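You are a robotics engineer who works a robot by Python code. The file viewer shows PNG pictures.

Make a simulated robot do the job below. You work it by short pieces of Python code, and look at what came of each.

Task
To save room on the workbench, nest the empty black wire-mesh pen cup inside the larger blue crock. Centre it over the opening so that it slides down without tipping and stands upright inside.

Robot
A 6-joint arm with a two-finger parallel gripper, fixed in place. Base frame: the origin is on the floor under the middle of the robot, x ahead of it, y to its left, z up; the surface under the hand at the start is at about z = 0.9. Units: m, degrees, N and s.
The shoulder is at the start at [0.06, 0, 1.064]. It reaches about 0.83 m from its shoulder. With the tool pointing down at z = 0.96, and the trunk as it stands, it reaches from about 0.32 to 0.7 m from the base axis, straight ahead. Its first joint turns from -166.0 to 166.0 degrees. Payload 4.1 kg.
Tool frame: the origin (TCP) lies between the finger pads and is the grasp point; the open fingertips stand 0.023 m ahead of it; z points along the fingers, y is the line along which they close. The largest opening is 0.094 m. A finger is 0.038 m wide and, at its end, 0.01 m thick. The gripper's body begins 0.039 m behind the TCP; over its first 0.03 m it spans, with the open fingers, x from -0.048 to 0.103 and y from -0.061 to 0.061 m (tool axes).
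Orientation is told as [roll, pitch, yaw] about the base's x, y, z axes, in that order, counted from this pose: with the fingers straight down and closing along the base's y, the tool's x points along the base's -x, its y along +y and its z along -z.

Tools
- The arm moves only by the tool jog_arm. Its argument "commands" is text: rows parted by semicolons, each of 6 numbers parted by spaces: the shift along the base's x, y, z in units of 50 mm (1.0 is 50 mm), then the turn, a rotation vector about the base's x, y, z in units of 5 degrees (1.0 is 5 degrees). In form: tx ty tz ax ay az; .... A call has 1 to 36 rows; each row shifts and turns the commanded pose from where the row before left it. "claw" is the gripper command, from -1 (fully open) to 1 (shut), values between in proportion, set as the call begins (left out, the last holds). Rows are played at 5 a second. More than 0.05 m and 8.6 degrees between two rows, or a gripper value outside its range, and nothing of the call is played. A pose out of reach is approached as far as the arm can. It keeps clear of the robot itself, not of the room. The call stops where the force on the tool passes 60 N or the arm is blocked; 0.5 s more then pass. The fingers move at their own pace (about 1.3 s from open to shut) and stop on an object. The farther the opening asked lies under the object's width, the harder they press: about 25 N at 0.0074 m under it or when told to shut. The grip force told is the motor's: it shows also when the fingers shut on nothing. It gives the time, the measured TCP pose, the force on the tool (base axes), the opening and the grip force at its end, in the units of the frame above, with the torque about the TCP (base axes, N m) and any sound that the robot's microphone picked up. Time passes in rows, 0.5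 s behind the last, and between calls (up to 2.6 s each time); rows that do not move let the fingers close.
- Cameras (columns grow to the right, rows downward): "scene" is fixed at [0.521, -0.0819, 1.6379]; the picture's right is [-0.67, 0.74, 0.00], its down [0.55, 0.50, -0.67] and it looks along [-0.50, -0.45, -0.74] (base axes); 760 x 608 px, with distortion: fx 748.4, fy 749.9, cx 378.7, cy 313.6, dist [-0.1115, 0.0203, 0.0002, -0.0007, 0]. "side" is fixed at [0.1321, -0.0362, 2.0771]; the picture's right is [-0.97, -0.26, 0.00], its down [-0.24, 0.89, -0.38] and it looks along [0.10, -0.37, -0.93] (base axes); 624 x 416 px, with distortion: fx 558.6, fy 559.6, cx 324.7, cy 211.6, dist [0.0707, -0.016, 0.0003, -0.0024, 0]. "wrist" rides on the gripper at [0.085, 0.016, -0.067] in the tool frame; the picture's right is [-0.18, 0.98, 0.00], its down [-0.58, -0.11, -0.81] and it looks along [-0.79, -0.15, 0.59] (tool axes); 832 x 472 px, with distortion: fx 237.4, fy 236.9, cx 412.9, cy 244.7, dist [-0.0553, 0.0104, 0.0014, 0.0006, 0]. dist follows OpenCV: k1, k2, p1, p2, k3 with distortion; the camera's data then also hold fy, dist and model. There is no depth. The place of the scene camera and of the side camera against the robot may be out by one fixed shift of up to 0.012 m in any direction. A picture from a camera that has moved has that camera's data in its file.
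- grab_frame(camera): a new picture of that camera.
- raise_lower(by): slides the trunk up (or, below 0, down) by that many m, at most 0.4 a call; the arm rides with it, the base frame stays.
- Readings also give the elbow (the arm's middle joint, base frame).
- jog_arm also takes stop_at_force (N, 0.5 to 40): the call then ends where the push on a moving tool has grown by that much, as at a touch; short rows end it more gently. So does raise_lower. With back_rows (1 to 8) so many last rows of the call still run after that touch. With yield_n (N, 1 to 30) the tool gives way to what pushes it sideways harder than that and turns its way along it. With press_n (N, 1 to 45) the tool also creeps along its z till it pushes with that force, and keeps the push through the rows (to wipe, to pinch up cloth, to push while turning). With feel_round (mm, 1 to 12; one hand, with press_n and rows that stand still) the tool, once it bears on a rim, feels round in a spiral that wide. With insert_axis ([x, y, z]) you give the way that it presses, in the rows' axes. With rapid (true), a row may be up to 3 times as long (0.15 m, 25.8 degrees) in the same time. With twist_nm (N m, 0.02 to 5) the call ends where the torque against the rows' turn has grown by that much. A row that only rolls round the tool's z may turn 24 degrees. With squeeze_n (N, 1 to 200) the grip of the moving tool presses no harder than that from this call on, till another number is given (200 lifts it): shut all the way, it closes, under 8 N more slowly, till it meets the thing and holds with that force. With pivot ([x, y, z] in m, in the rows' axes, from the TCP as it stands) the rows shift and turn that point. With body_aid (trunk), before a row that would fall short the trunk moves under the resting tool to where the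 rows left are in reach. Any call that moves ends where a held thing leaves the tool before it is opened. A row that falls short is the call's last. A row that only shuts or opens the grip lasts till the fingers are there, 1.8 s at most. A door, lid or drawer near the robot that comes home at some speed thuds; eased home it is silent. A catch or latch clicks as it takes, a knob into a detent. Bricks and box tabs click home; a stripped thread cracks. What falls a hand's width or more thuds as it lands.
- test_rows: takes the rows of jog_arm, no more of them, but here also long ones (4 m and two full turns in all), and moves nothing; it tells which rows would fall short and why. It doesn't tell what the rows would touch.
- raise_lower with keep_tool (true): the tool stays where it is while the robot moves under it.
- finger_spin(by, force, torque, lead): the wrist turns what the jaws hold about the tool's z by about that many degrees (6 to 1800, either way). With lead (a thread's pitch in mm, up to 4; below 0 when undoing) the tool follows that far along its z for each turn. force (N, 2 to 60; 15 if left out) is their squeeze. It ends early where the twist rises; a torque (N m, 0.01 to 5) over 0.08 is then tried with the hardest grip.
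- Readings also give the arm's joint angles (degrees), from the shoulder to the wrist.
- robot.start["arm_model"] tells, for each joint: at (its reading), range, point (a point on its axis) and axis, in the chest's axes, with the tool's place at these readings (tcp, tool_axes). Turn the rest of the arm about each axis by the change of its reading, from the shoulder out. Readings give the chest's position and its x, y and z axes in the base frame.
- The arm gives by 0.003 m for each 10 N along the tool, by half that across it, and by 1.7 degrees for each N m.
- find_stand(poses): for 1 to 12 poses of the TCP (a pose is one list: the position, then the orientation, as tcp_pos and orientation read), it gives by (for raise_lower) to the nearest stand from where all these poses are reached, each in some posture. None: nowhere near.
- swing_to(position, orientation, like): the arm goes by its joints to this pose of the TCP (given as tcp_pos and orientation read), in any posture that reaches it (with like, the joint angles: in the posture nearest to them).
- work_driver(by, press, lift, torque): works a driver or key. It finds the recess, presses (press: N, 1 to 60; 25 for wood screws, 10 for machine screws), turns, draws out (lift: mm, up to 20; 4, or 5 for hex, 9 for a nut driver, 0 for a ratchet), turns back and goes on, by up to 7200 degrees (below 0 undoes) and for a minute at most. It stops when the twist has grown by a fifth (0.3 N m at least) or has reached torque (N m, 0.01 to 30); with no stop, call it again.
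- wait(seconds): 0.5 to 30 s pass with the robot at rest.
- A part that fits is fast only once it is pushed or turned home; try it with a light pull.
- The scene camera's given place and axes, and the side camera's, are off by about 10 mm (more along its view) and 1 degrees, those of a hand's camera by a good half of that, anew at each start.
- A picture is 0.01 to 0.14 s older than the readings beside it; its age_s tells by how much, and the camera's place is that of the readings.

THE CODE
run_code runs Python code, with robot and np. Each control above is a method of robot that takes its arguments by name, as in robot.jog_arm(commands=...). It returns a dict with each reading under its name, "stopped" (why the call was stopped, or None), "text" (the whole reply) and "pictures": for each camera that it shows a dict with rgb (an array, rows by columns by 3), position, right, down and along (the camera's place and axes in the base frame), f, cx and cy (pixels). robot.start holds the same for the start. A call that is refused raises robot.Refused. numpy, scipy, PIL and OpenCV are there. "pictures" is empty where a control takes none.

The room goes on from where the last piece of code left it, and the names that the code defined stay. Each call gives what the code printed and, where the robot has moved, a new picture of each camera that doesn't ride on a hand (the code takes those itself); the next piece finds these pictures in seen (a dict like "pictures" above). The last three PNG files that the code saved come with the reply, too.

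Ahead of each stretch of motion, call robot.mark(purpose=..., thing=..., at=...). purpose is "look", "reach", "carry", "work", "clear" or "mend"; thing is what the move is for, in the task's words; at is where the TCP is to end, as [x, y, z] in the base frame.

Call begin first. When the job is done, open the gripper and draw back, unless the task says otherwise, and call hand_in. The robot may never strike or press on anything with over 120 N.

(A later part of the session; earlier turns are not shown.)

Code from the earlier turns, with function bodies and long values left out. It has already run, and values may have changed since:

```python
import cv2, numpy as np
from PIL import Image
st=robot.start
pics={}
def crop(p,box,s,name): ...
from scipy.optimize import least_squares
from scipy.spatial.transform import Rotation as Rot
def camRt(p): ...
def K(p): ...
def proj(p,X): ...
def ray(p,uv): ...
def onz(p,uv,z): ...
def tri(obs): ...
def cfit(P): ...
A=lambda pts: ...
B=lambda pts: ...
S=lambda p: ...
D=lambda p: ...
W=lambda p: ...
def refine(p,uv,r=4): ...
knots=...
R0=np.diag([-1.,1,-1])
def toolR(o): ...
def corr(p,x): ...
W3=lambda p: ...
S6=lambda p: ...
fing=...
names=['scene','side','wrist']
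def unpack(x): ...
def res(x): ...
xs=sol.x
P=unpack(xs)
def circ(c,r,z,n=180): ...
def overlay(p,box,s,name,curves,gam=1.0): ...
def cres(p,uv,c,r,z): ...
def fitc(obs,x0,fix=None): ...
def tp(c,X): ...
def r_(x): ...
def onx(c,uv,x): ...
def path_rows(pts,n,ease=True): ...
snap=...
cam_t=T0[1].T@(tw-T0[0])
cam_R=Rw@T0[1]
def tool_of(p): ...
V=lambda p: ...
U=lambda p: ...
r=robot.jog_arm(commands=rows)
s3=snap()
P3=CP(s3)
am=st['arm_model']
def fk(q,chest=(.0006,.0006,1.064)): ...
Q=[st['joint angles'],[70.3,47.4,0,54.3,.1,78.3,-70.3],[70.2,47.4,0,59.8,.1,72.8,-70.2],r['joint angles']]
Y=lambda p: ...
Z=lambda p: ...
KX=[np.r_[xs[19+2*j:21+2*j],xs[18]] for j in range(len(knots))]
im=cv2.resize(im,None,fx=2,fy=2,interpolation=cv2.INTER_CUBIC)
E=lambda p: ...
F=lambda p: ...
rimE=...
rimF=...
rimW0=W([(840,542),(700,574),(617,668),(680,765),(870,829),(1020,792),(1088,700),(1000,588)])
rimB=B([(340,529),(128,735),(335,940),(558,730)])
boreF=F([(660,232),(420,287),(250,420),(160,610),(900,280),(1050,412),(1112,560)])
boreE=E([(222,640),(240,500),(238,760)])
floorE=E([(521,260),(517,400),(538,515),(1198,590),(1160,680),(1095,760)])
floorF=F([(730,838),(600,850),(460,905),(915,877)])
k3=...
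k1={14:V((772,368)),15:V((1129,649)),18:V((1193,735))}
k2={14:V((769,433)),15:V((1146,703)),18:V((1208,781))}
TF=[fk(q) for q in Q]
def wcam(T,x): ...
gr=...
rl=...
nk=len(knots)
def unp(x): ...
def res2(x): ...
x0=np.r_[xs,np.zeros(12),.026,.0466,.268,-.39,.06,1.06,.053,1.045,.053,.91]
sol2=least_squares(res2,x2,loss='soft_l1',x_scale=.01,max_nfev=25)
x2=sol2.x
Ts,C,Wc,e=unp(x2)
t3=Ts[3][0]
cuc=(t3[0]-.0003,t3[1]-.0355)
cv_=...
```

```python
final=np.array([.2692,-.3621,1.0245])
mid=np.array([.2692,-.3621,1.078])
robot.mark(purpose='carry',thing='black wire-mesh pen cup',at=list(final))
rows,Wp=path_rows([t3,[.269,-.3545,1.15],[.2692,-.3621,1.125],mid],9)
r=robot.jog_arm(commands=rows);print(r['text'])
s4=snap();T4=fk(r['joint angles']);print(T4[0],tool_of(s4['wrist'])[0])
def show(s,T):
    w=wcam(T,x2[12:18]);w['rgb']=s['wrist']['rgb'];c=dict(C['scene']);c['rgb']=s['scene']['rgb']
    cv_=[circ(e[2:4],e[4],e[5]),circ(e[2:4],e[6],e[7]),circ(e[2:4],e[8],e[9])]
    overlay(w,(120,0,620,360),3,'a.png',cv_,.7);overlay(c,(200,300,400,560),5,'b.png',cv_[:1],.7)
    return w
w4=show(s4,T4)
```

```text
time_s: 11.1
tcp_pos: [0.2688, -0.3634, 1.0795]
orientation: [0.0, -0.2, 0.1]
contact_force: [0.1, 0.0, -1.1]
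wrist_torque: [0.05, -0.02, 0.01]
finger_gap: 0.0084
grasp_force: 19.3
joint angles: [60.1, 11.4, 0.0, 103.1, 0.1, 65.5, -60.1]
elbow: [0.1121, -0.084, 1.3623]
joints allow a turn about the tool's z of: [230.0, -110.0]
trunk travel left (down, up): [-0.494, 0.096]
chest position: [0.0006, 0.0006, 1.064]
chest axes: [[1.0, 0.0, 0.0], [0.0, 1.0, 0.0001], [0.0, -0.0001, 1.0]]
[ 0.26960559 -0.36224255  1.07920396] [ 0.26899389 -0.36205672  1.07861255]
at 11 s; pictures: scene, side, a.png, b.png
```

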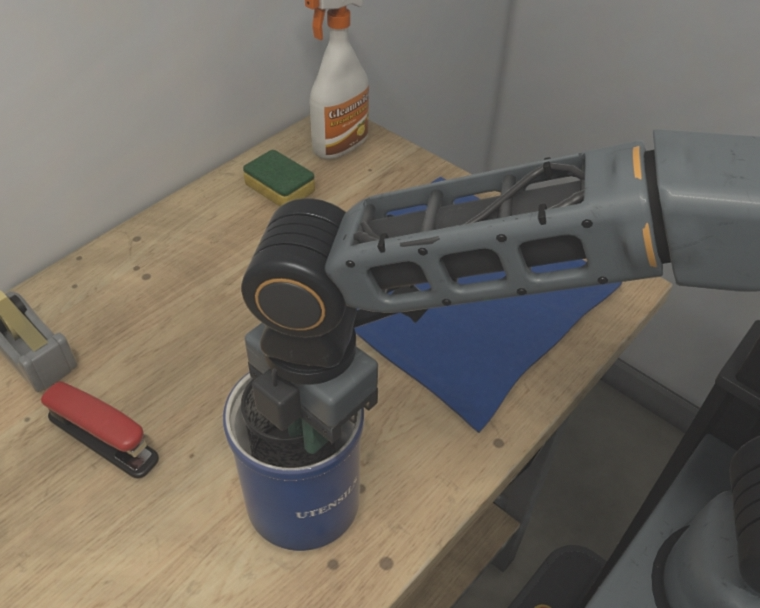

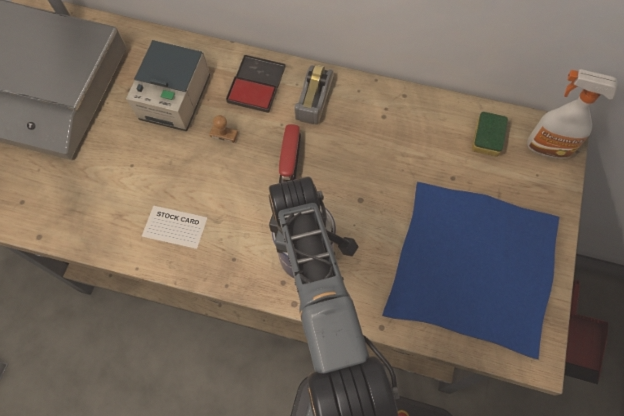

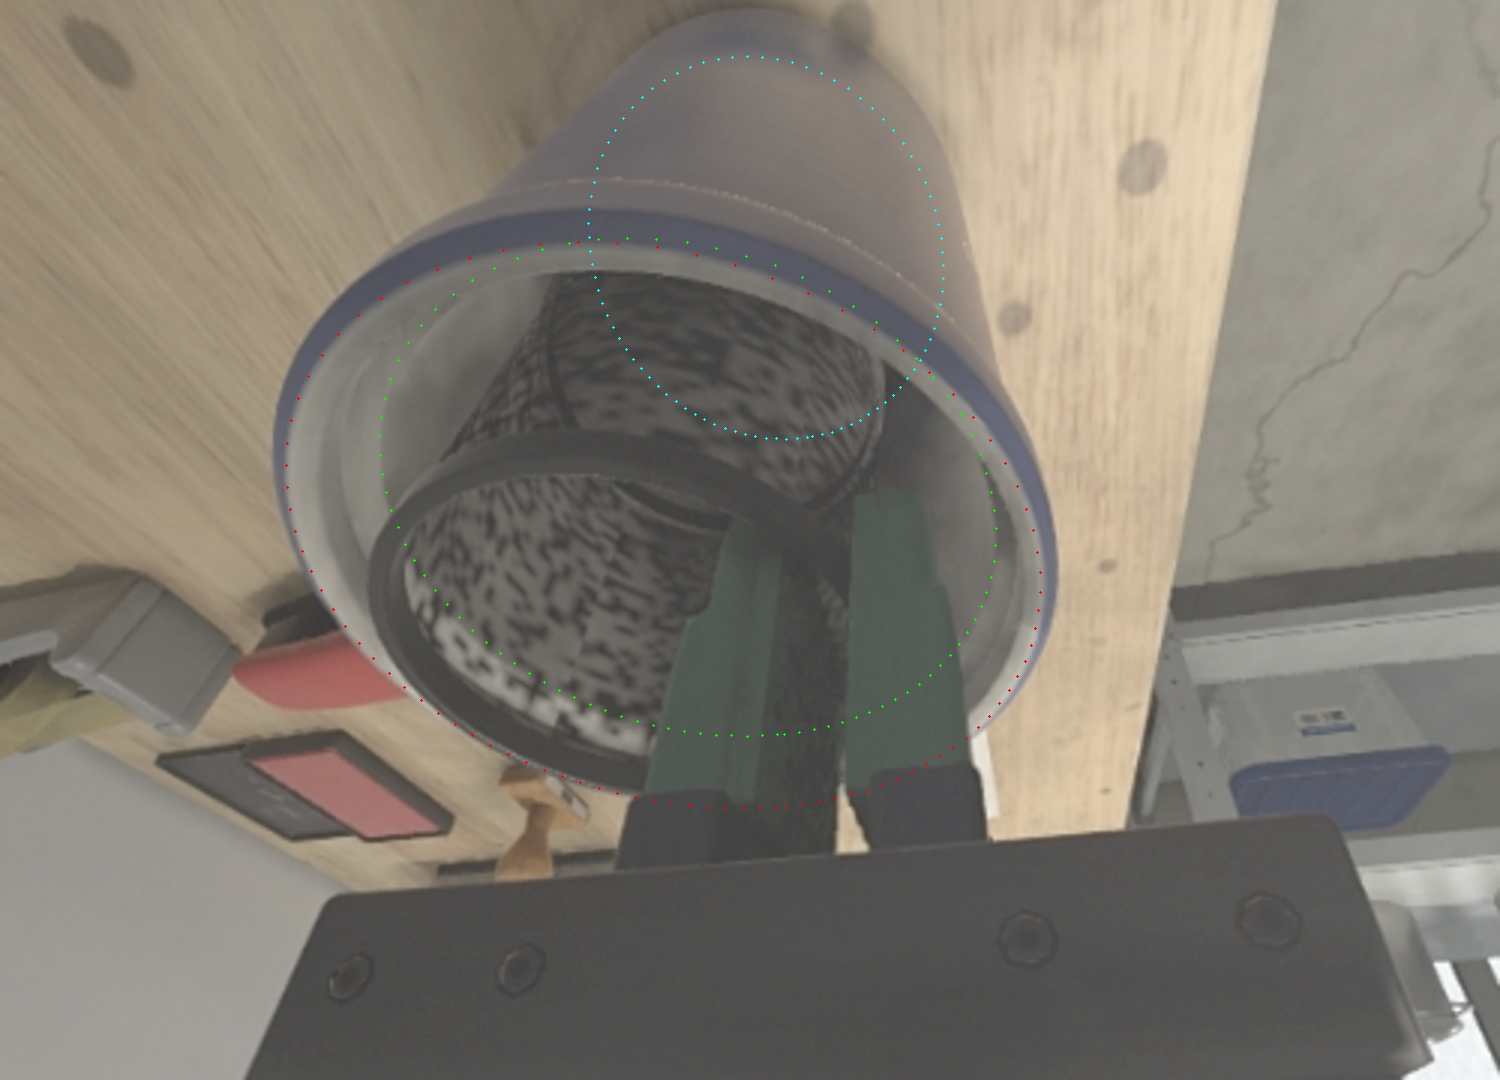

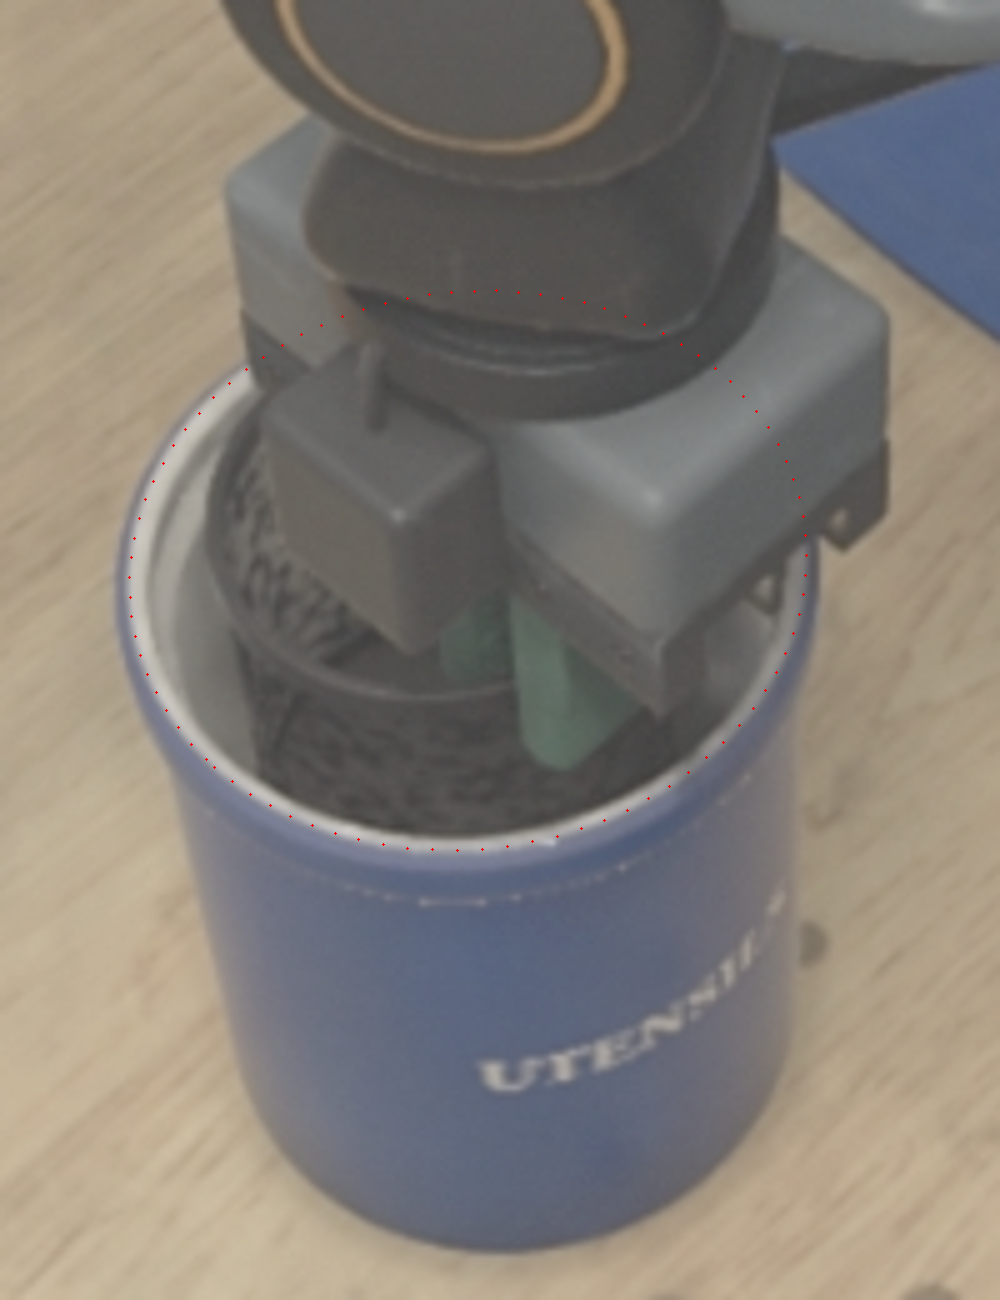

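```python
robot.mark(purpose='carry',thing='black wire-mesh pen cup',at=list(final))
dz=final[2]-1.0788
r=robot.jog_arm(commands='; '.join(['0 0 %.4f 0 0 0'%(dz/11/.05)]*11),stop_at_force=4);print(r['text'])
s5=snap();T5=fk(r['joint angles']);print(T5[0],tool_of(s5['wrist'])[0])
w5=show(s5,T5)
```

```text
time_s: 13.6
tcp_pos: [0.267, -0.3629, 1.025]
orientation: [0.0, -0.2, 0.1]
contact_force: [0.3, -1.0, -0.4]
wrist_torque: [-0.01, 0.02, -0.02]
finger_gap: 0.0084
grasp_force: 19.2
joint angles: [60.3, 15.1, 0.0, 108.0, 0.1, 56.9, -60.4]
elbow: [0.1175, -0.0988, 1.3558]
joints allow a turn about the tool's z of: [230.0, -110.0]
trunk travel left (down, up): [-0.494, 0.096]
chest position: [0.0006, 0.0006, 1.064]
chest axes: [[1.0, 0.0, 0.0], [0.0, 1.0, 0.0001], [0.0, -0.0001, 1.0]]
[ 0.26807528 -0.36255298  1.02543715] [ 0.26817443 -0.36105686  1.02514855]
at 14 s; pictures: scene, side, a.png, b.png
```

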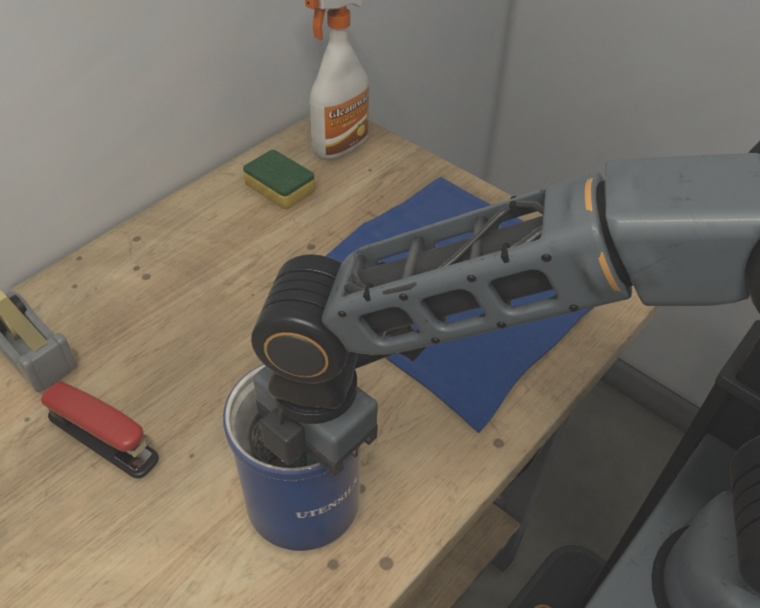

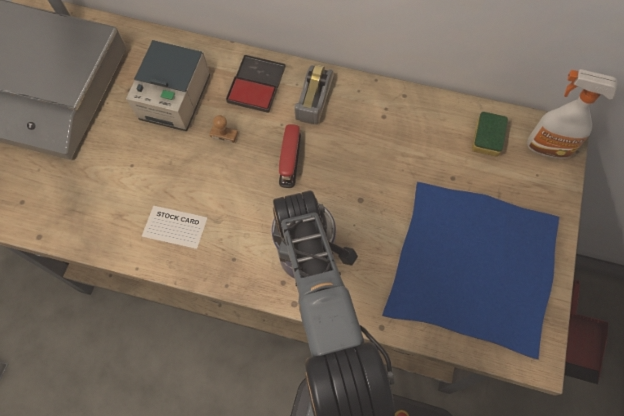

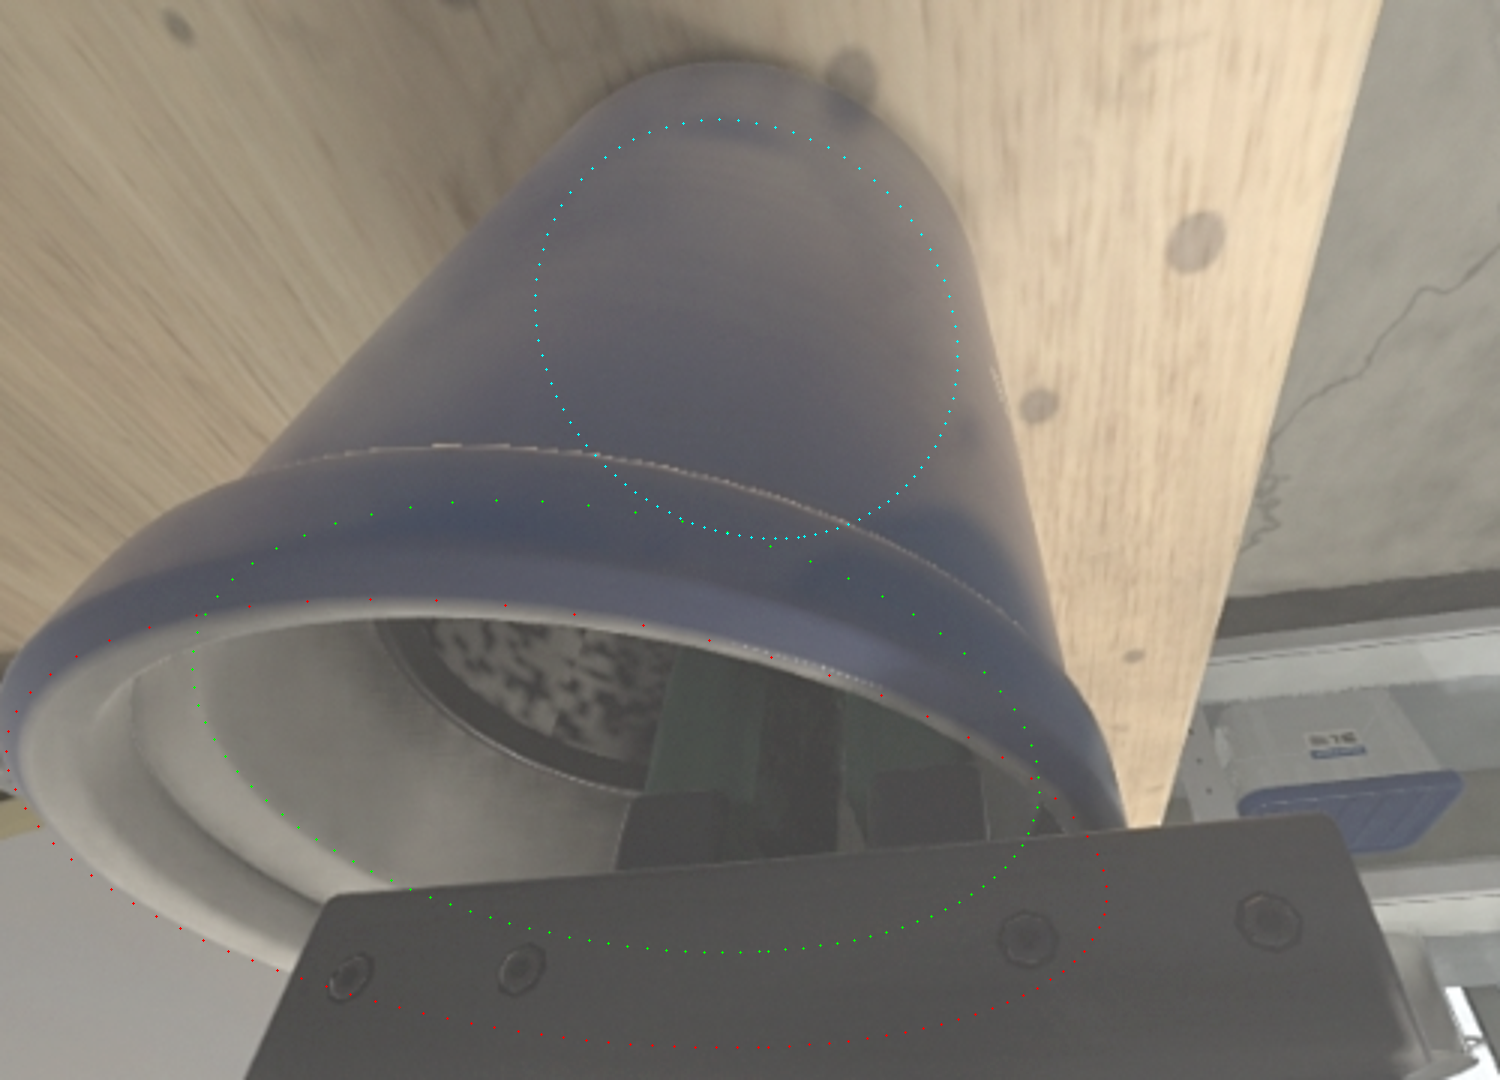

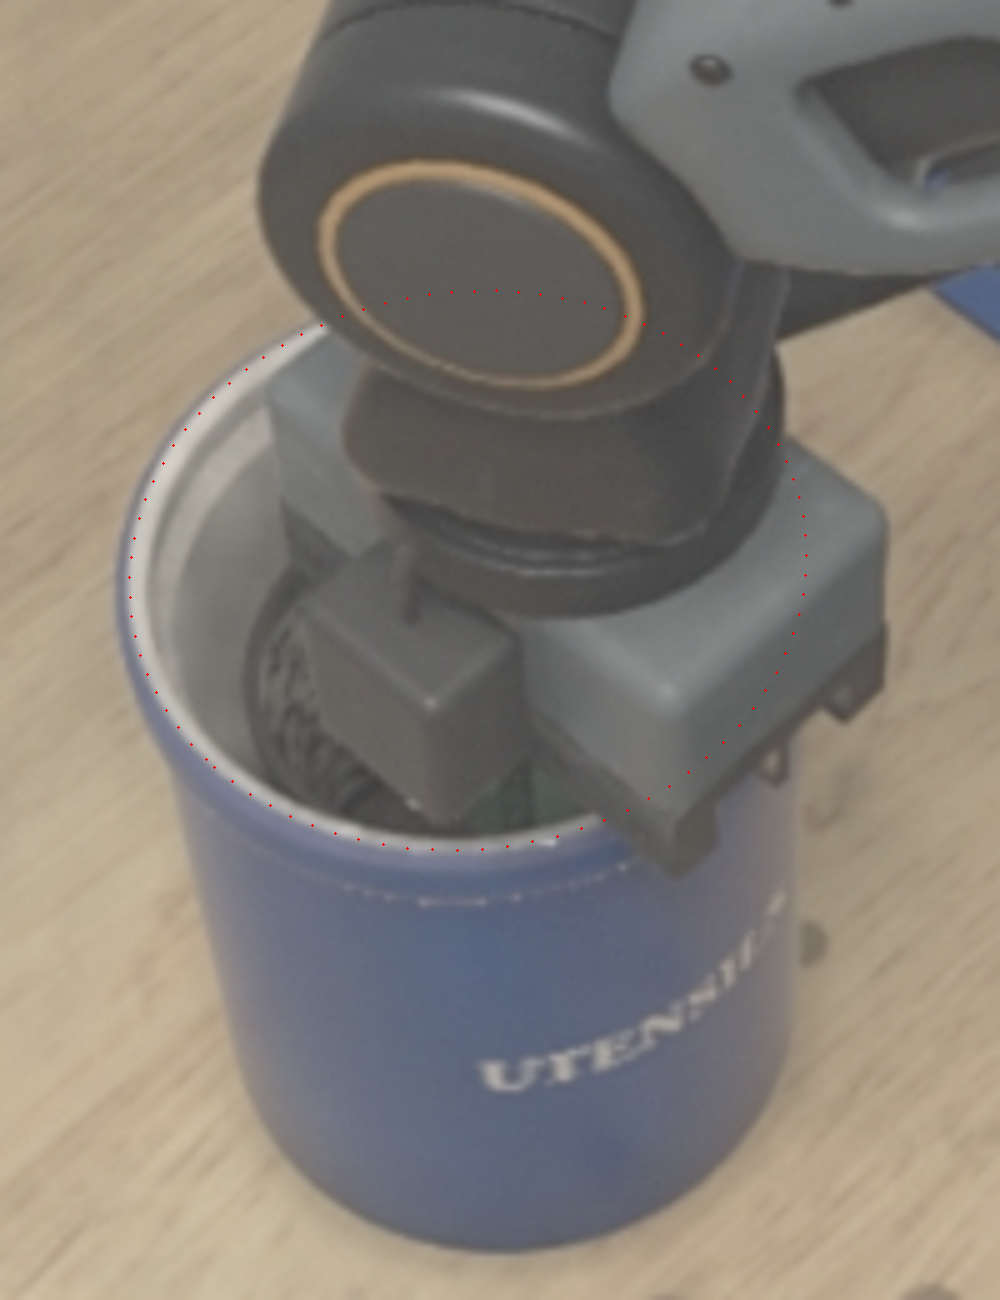

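```python
robot.mark(purpose='clear',thing='black wire-mesh pen cup',at=[.2685,-.368,1.18])
r=robot.jog_arm(commands='0 0 0 0 0 0',claw=0.715);print(r['text'])
s6=snap();T6=fk(r['joint angles']);w6=show(s6,T6)
```

```text
time_s: 14.4
tcp_pos: [0.267, -0.363, 1.025]
orientation: [0.0, -0.2, 0.1]
contact_force: [-0.3, 0.0, 0.1]
mean force: [-0.06, 0.53, -0.45]
wrist_torque: [0.02, 0.01, 0.0]
finger_gap: 0.0131
grasp_force: 0.0
joint angles: [60.3, 15.1, 0.0, 108.0, 0.1, 56.9, -60.4]
elbow: [0.1175, -0.0988, 1.3558]
joints allow a turn about the tool's z of: [230.0, -110.0]
trunk travel left (down, up): [-0.494, 0.096]
chest position: [0.0006, 0.0006, 1.064]
chest axes: [[1.0, 0.0, 0.0], [0.0, 1.0, 0.0], [0.0, 0.0, 1.0]]
at 14 s; pictures: scene, side, a.png, b.png
```

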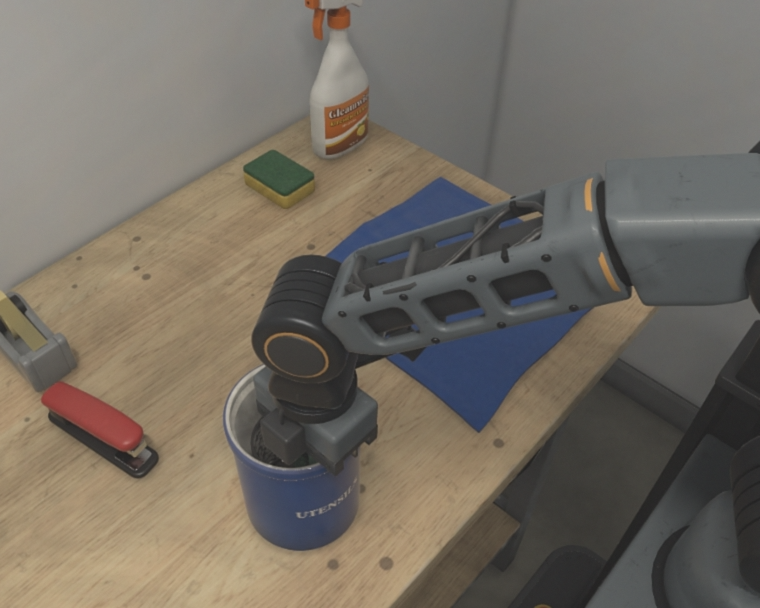

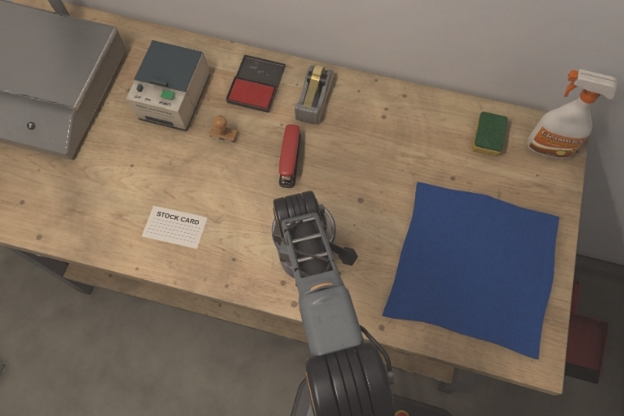

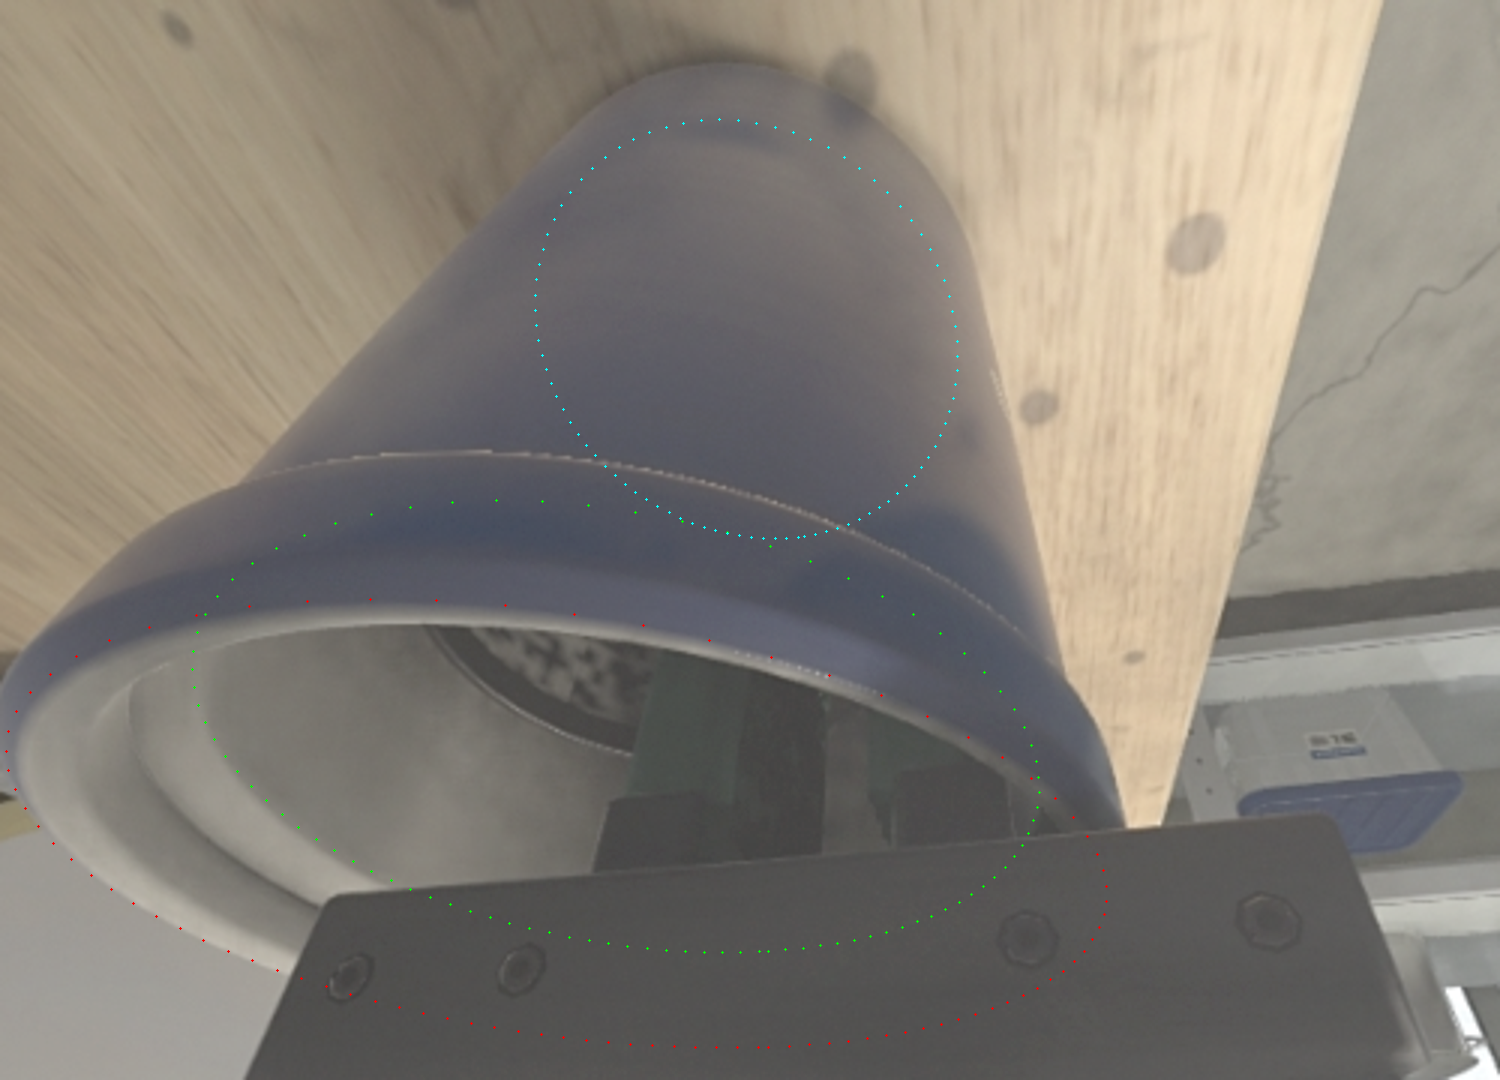

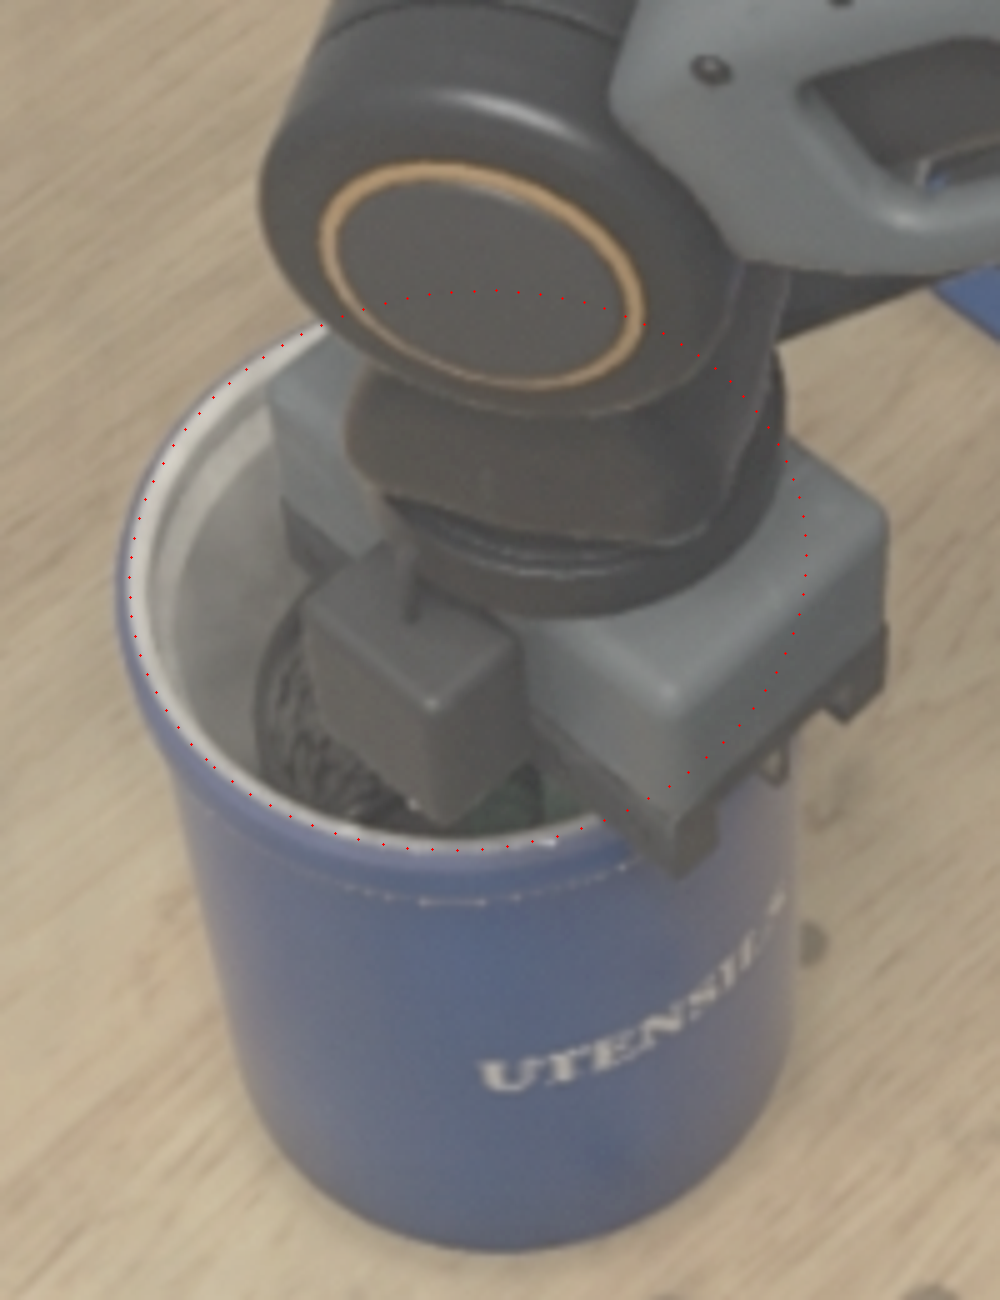

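```python
end=np.array([.2685,-.366,1.215])
robot.mark(purpose='clear',thing='black wire-mesh pen cup',at=list(end))
p0=np.array([.2685,-.3622,1.0248]);p1=np.array([.2685,-.366,1.108])
rows,_=path_rows([p0,p0+[0,0,.025],p1-[0,0,.03],p1],6)
r=robot.jog_arm(commands=rows);print(r['text'])
if r['stopped'] is None and r['tcp_pos'][2]>1.1:
    rows,_=path_rows([p1,end],6)
    r=robot.jog_arm(commands=rows,claw=-1);print(r['text'])
s7=snap();T7=fk(r['joint angles']);w7=show(s7,T7)
overlay(w7,(260,0,480,200),6,'a.png',[],.7)
```

```text
time_s: 16.1
tcp_pos: [0.2699, -0.3686, 1.1068]
orientation: [0.0, -0.2, 0.1]
contact_force: [-0.3, -0.3, 0.3]
wrist_torque: [-0.01, 0.01, -0.01]
finger_gap: 0.0131
grasp_force: 0.1
joint angles: [60.4, 10.9, 0.0, 98.9, 0.1, 70.2, -60.5]
elbow: [0.1081, -0.0805, 1.3633]
joints allow a turn about the tool's z of: [230.0, -110.0]
trunk travel left (down, up): [-0.494, 0.096]
chest position: [0.0006, 0.0006, 1.064]
chest axes: [[1.0, 0.0, 0.0], [0.0, 1.0, 0.0001], [0.0, -0.0001, 1.0]]
time_s: 17.8
tcp_pos: [0.2683, -0.3685, 1.2153]
orientation: [0.0, -0.2, 0.1]
contact_force: [0.4, -0.8, 0.2]
wrist_torque: [0.0, 0.0, -0.01]
finger_gap: 0.0936
grasp_force: 0.0
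joint angles: [60.5, 9.1, 0.0, 82.7, 0.1, 88.1, -60.5]
elbow: [0.0995, -0.0745, 1.3659]
joints allow a turn about the tool's z of: [230.0, -110.0]
trunk travel left (down, up): [-0.494, 0.096]
chest position: [0.0006, 0.0007, 1.064]
chest axes: [[1.0, 0.0, 0.0], [0.0, 1.0, 0.0], [0.0, 0.0, 1.0]]
at 18 s; pictures: scene, side, b.png, a.png
```

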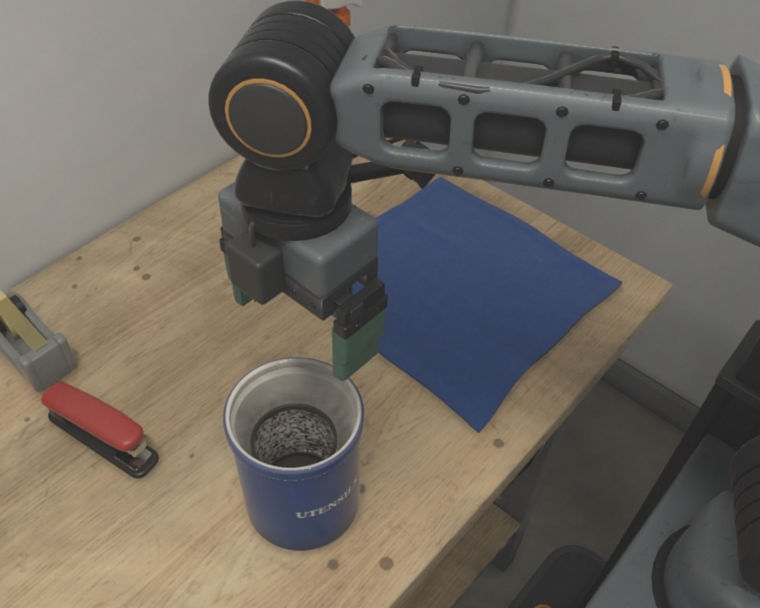

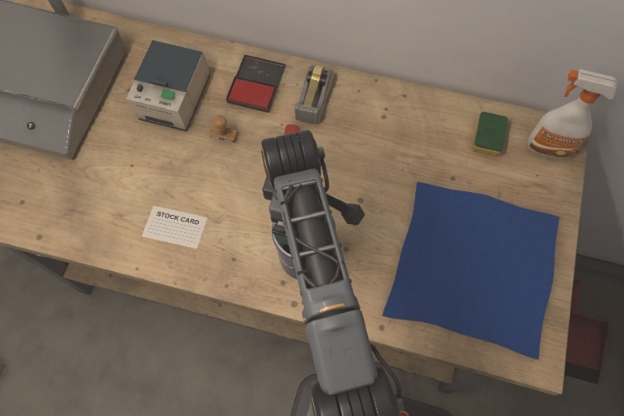

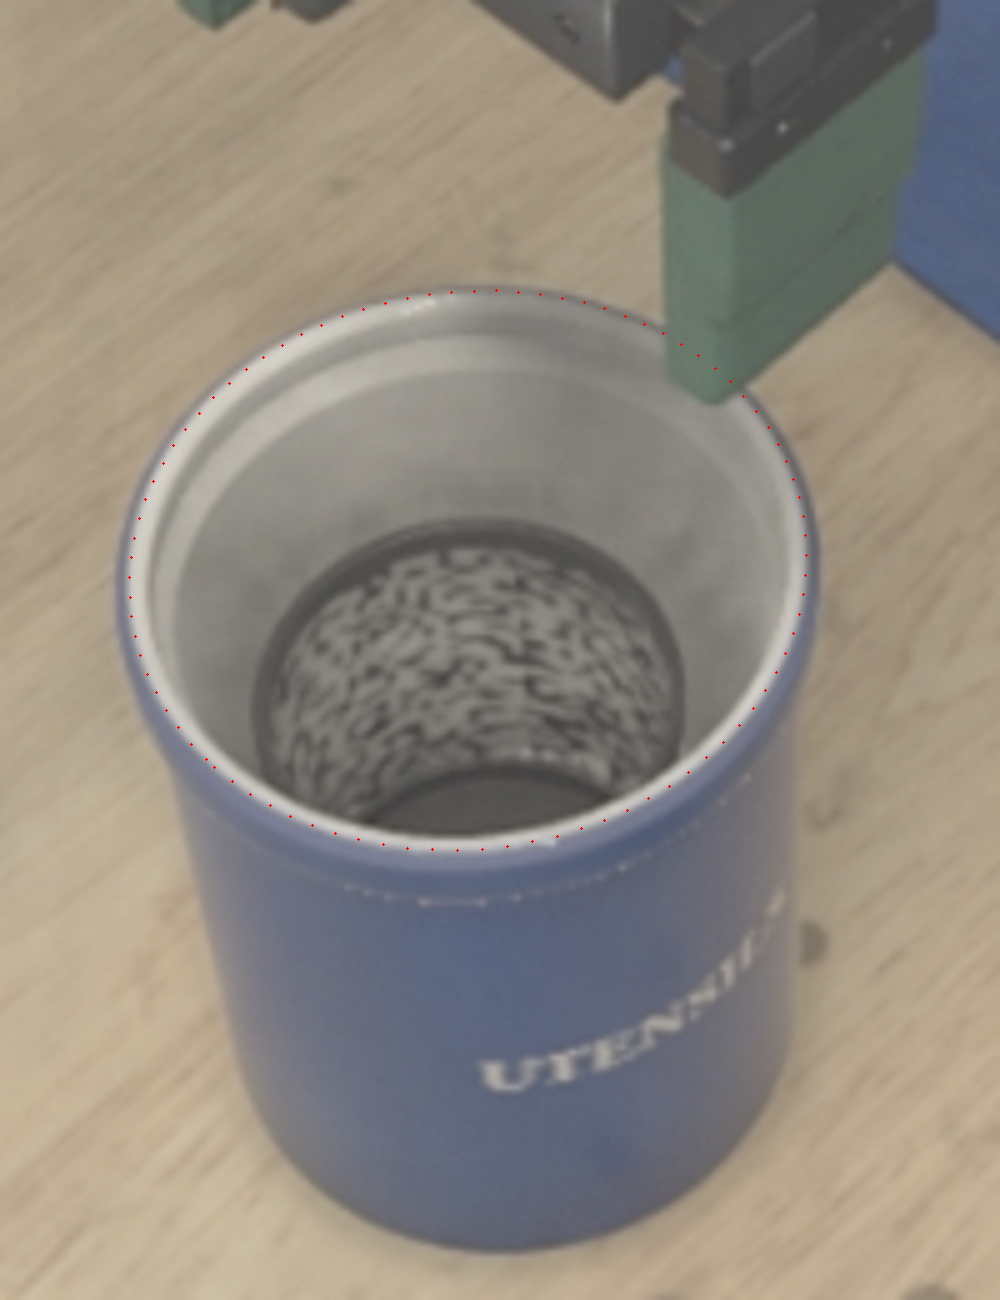

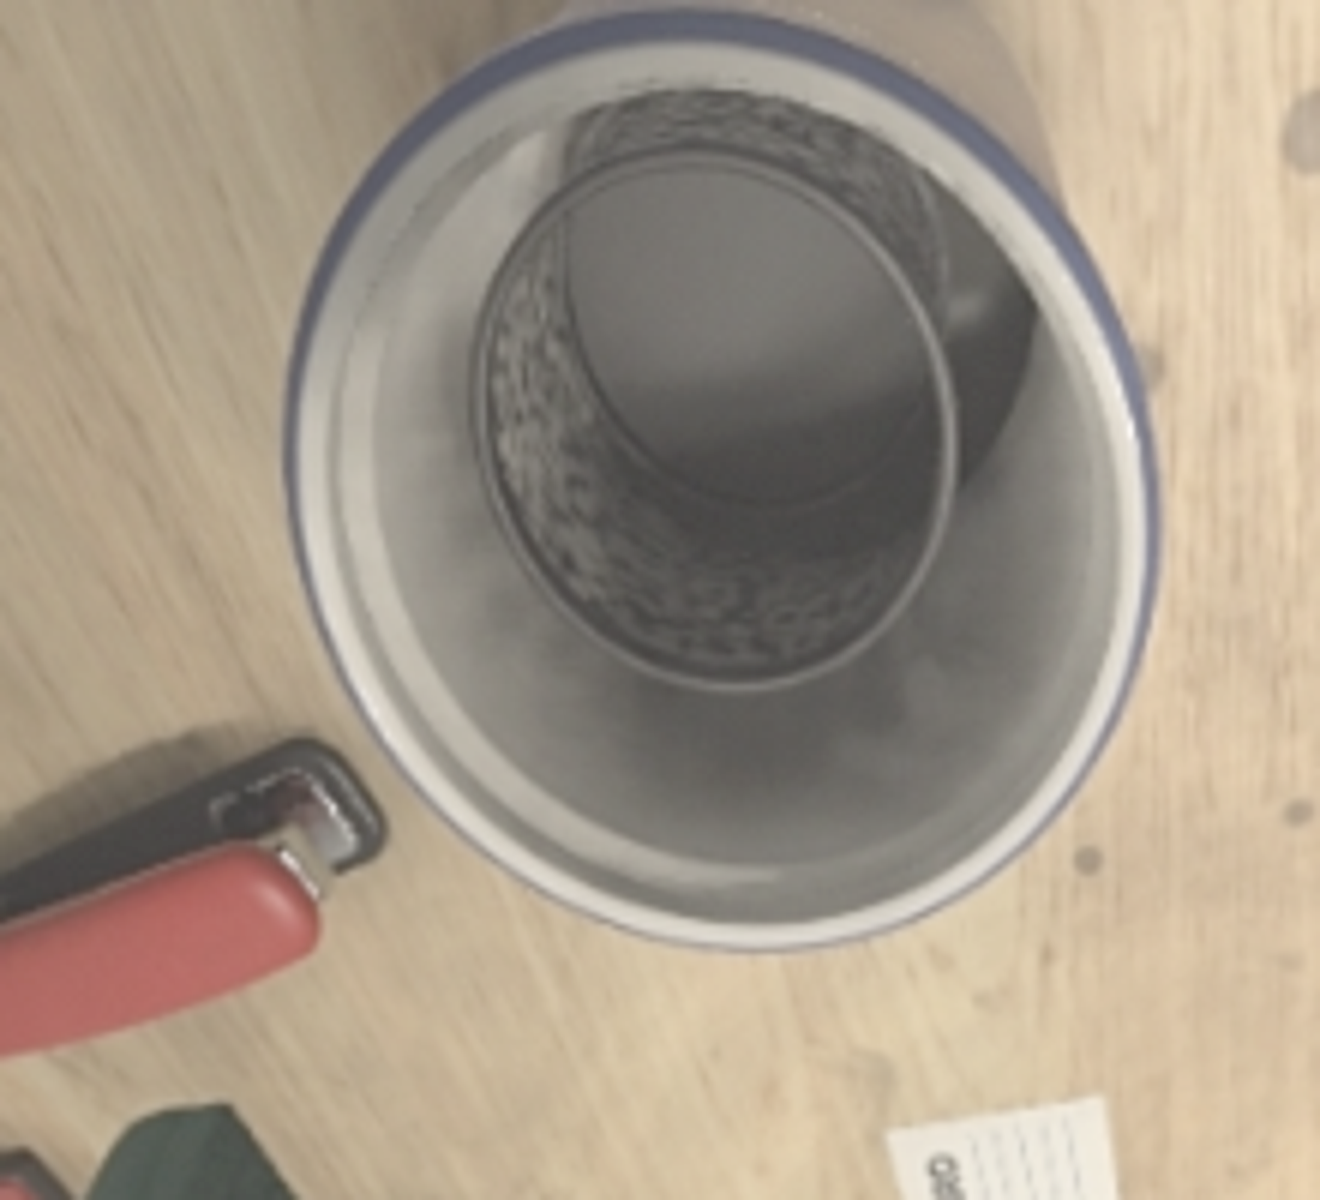

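```python
G=lambda p:(np.array(p,float)+.5)/6-.5+[260,0]
H=lambda p:(np.array(p,float)+.5)/5-.5+[200,300]
print('rim',fitc([(w7,G([(478,390),(530,215),(690,160),(870,235),(948,440),(890,625),(740,686),(560,595)])),(C['scene'],H([(470,522),(257,710),(680,690),(320,582),(620,575)]))],[.269,-.397,.04,1.005]))
print('base',fitc([(w7,G([(562,230),(600,385),(690,485),(780,508),(880,470),(942,250)])),(C['scene'],H([(500,762),(380,808),(605,790)]))],[.269,-.397,.04,.915]))
print('crock',e[2:4])
```

```text
rim (array([ 0.2679, -0.3972,  0.0396,  1.0059]), array([-0.3,  1.7, -1.3,  0.2, -0.5,  1. , -0. , -1.2,  0.4,  0. ,  0.3,
        0. , -0.4]))
base (array([ 0.2676, -0.3963,  0.0394,  0.9186]), array([ 0.8, -0.9, -0.2,  0.1,  0.7, -0.4,  0.5, -0.2, -0.3]))
crock [ 0.26923015 -0.39064867]
at 18 s; pictures: none, as the robot has not moved
```

Request:
hand_in()

```text
Handed in.
```

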